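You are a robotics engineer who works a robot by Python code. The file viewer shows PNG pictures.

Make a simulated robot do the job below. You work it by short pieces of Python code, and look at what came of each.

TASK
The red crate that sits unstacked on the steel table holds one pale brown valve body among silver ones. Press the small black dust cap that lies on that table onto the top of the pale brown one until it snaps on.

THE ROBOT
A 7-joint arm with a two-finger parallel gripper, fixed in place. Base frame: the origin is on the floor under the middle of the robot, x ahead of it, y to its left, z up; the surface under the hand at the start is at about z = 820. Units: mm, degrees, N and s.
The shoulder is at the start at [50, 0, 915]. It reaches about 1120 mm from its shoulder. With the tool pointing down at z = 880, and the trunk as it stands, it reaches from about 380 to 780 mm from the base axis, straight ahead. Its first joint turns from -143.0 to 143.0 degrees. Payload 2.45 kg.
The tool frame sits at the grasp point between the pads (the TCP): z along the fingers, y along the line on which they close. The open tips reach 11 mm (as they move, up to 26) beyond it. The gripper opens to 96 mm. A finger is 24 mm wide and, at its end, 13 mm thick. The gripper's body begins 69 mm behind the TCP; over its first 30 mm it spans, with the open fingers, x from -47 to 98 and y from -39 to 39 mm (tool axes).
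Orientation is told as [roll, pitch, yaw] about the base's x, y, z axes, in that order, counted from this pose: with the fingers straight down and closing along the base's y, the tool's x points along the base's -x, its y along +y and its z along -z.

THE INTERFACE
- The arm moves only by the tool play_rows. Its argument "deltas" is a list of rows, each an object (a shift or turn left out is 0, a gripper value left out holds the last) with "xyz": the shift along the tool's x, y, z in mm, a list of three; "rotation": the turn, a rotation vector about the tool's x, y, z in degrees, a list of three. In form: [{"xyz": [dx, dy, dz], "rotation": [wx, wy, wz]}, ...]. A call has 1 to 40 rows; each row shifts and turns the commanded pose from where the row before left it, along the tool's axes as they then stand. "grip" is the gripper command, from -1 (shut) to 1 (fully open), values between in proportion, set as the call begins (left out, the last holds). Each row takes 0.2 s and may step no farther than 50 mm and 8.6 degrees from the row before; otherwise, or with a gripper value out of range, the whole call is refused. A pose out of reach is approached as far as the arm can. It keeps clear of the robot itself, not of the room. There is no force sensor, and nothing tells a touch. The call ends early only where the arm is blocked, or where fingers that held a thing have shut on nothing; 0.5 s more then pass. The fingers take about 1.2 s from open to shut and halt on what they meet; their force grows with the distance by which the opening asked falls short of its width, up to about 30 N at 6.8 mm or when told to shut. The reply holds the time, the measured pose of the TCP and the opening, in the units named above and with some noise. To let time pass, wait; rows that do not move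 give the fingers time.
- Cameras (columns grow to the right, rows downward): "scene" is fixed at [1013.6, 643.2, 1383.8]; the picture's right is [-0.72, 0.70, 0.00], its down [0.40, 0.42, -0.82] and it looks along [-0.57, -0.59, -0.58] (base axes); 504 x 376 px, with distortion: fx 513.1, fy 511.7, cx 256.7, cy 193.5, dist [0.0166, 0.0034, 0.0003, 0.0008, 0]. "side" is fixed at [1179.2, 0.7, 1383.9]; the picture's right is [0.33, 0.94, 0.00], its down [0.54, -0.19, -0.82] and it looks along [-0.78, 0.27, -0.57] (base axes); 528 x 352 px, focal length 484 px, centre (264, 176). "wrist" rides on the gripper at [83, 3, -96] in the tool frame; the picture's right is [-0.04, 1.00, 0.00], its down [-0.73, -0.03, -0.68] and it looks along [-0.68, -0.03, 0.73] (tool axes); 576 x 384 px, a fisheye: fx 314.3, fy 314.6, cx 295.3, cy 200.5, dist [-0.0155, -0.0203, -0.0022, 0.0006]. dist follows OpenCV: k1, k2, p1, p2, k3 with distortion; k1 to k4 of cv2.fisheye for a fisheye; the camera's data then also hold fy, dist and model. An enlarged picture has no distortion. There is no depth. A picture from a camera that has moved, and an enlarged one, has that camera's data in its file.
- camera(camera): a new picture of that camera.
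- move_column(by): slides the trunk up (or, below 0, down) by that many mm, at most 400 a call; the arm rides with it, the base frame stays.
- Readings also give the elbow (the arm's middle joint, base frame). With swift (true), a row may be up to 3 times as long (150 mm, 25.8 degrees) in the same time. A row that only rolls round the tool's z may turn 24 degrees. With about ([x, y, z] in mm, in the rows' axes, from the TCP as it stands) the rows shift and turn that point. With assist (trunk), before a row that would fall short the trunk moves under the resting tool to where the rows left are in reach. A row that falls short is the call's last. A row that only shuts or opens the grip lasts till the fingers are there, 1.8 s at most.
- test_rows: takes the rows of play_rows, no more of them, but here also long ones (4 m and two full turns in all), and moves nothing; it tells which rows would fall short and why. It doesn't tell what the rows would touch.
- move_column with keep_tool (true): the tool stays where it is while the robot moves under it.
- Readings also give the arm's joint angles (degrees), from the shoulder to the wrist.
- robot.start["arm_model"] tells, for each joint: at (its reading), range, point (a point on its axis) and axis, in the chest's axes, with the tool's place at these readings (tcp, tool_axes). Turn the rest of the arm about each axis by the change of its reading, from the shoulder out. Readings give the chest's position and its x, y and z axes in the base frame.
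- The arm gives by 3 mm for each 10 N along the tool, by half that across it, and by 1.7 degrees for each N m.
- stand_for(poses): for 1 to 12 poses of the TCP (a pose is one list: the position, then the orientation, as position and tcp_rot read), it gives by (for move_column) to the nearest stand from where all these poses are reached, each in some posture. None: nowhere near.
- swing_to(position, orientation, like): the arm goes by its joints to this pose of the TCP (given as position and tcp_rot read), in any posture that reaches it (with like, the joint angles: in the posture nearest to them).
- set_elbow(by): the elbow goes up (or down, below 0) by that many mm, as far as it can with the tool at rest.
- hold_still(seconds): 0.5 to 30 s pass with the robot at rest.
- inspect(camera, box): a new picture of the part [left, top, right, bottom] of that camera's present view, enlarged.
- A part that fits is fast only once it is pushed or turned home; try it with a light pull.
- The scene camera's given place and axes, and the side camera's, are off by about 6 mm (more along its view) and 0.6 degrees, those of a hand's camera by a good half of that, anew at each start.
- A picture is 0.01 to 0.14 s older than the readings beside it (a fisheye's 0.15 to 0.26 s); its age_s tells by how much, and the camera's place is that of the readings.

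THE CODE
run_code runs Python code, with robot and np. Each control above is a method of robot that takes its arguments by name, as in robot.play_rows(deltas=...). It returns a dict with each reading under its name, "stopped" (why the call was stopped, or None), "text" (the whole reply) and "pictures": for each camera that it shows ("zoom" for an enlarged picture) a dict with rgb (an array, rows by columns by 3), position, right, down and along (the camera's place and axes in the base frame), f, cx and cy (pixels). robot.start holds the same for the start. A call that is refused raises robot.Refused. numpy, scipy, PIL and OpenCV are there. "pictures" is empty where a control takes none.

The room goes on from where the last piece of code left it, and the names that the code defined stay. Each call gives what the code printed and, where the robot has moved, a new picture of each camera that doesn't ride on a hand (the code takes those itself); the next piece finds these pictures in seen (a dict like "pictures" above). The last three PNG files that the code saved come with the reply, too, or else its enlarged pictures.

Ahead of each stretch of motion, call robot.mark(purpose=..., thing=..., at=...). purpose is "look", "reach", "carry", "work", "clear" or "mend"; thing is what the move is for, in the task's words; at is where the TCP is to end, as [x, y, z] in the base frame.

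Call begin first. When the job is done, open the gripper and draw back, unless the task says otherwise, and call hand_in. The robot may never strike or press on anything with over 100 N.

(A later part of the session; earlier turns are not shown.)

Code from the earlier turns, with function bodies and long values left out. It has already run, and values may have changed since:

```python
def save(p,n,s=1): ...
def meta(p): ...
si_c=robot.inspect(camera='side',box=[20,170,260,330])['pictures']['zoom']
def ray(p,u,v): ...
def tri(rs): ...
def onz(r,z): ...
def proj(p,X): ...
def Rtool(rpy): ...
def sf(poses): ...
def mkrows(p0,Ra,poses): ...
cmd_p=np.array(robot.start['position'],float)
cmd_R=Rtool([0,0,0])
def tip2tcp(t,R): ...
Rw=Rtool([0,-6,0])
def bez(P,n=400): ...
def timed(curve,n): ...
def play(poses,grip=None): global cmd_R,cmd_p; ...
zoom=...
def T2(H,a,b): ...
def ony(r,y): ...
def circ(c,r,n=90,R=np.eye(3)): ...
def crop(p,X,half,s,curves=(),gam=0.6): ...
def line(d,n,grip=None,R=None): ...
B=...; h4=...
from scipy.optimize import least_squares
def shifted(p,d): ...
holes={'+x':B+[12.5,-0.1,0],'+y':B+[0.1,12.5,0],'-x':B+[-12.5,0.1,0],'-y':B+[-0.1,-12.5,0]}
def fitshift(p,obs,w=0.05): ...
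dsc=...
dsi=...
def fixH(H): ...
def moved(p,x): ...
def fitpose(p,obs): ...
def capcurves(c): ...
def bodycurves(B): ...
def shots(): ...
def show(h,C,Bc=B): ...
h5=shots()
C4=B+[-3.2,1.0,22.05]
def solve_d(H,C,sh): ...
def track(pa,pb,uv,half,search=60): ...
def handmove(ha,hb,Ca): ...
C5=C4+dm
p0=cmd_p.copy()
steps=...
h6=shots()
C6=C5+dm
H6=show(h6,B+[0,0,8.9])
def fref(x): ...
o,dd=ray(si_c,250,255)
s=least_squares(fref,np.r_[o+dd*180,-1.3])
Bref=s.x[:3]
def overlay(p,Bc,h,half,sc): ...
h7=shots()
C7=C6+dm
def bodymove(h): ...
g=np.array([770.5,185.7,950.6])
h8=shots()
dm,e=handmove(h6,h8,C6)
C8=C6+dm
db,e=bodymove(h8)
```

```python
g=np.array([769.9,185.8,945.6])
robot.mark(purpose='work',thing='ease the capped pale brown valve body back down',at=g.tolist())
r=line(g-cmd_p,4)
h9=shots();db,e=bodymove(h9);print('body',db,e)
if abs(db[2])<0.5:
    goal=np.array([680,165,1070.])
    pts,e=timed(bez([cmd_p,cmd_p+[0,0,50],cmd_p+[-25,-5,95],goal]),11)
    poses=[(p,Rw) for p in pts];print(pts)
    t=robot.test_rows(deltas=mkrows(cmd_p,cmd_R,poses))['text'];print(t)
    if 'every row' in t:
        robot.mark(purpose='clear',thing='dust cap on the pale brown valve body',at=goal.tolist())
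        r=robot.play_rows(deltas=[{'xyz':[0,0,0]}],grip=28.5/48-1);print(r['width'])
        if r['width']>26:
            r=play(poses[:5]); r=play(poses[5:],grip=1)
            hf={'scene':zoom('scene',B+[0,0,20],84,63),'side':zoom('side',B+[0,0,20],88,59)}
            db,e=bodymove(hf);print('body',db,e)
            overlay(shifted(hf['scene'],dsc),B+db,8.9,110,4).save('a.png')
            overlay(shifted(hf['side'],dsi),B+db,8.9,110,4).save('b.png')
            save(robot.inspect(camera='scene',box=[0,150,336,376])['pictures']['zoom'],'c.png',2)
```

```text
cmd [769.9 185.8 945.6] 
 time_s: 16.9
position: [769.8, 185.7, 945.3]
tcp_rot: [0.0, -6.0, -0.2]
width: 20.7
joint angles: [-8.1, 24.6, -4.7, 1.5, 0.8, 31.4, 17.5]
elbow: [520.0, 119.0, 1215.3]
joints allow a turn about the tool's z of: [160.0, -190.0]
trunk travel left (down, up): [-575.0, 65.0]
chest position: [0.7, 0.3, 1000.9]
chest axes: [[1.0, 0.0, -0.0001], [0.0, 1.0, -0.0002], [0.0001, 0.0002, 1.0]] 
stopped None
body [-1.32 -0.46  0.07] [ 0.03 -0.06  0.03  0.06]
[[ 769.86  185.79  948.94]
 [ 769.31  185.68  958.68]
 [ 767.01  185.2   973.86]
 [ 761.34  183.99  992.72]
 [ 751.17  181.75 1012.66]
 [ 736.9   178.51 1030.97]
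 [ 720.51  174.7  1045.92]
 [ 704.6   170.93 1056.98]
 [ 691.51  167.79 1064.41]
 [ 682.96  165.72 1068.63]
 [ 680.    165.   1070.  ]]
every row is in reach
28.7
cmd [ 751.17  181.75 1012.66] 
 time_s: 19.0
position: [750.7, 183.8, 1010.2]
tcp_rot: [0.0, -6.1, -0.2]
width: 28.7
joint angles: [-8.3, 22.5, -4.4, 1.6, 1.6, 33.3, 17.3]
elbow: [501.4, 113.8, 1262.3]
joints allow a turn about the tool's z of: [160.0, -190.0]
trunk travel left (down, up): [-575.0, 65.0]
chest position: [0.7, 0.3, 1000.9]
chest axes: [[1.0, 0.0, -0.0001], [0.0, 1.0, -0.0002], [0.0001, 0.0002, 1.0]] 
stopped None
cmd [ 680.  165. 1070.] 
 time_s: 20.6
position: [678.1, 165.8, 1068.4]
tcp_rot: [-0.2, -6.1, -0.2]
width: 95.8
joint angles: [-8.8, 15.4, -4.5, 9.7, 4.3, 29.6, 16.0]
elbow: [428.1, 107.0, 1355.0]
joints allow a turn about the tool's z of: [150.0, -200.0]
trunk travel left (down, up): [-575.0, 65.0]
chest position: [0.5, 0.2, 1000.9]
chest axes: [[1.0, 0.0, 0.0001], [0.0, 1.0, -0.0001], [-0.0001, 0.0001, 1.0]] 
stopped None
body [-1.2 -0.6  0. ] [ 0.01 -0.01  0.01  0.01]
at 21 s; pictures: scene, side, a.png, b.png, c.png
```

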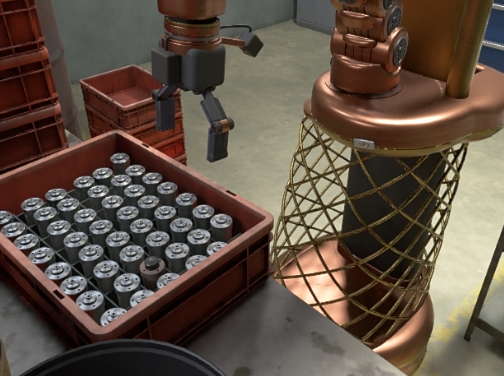

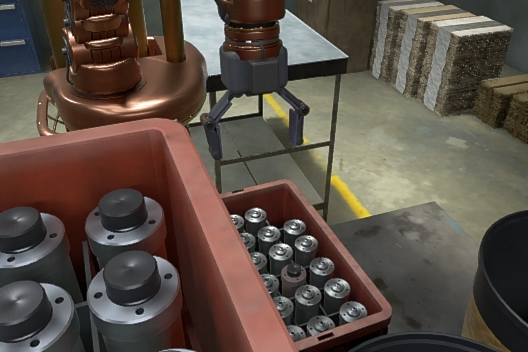

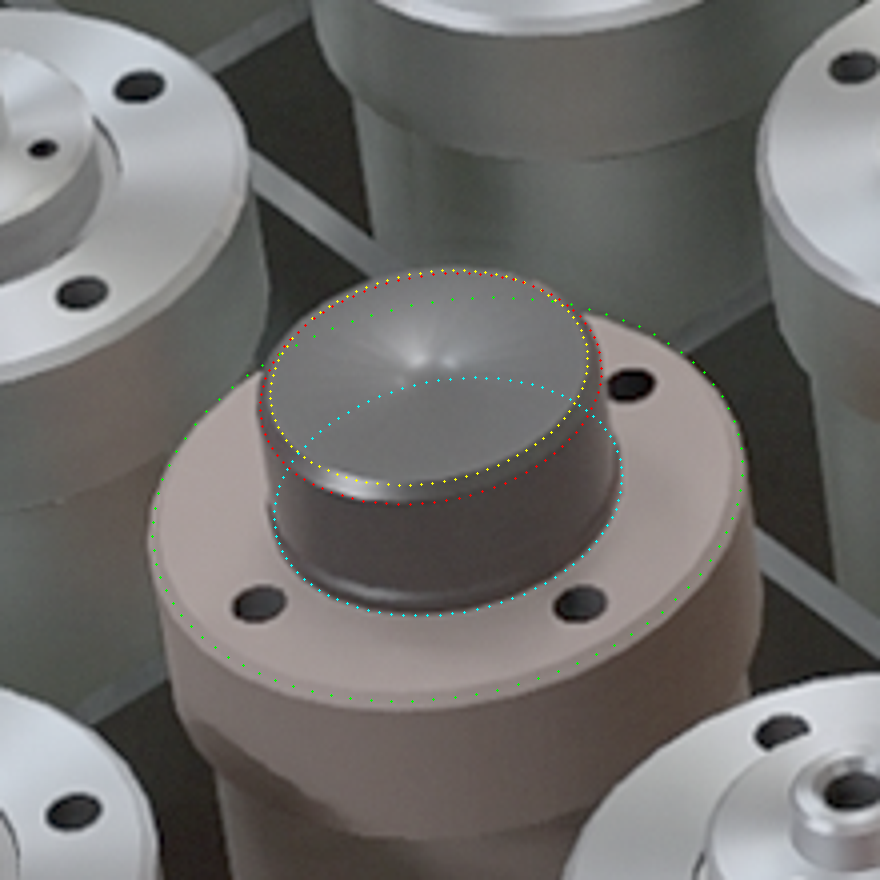

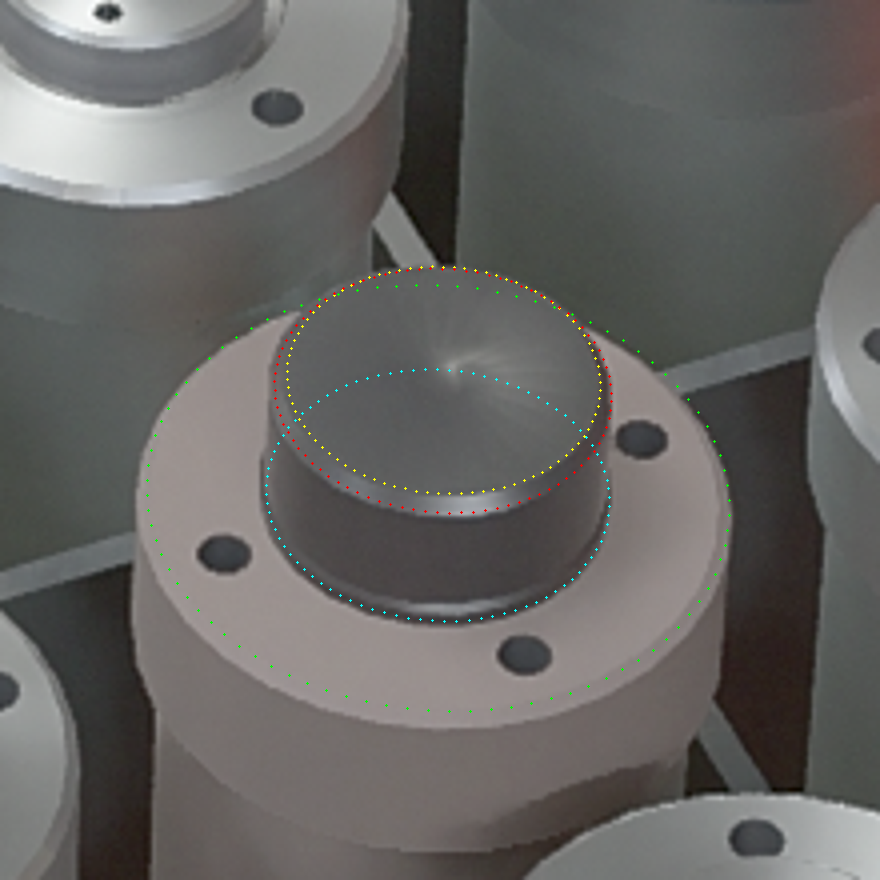

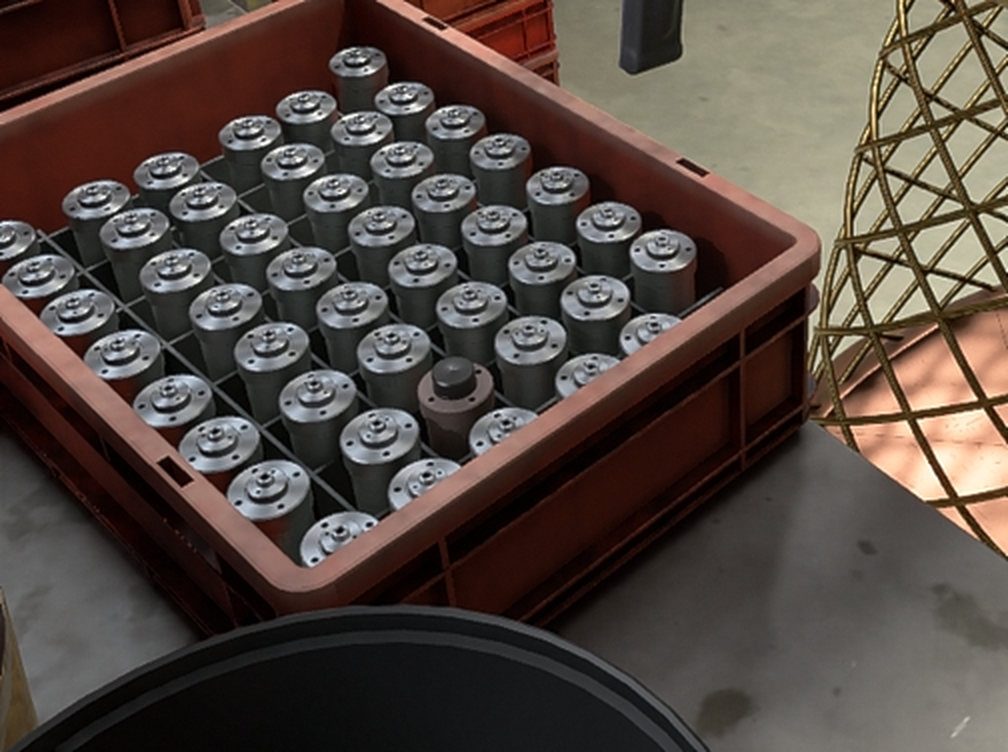

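Request:
hand_in()

```text
Handed in.
```

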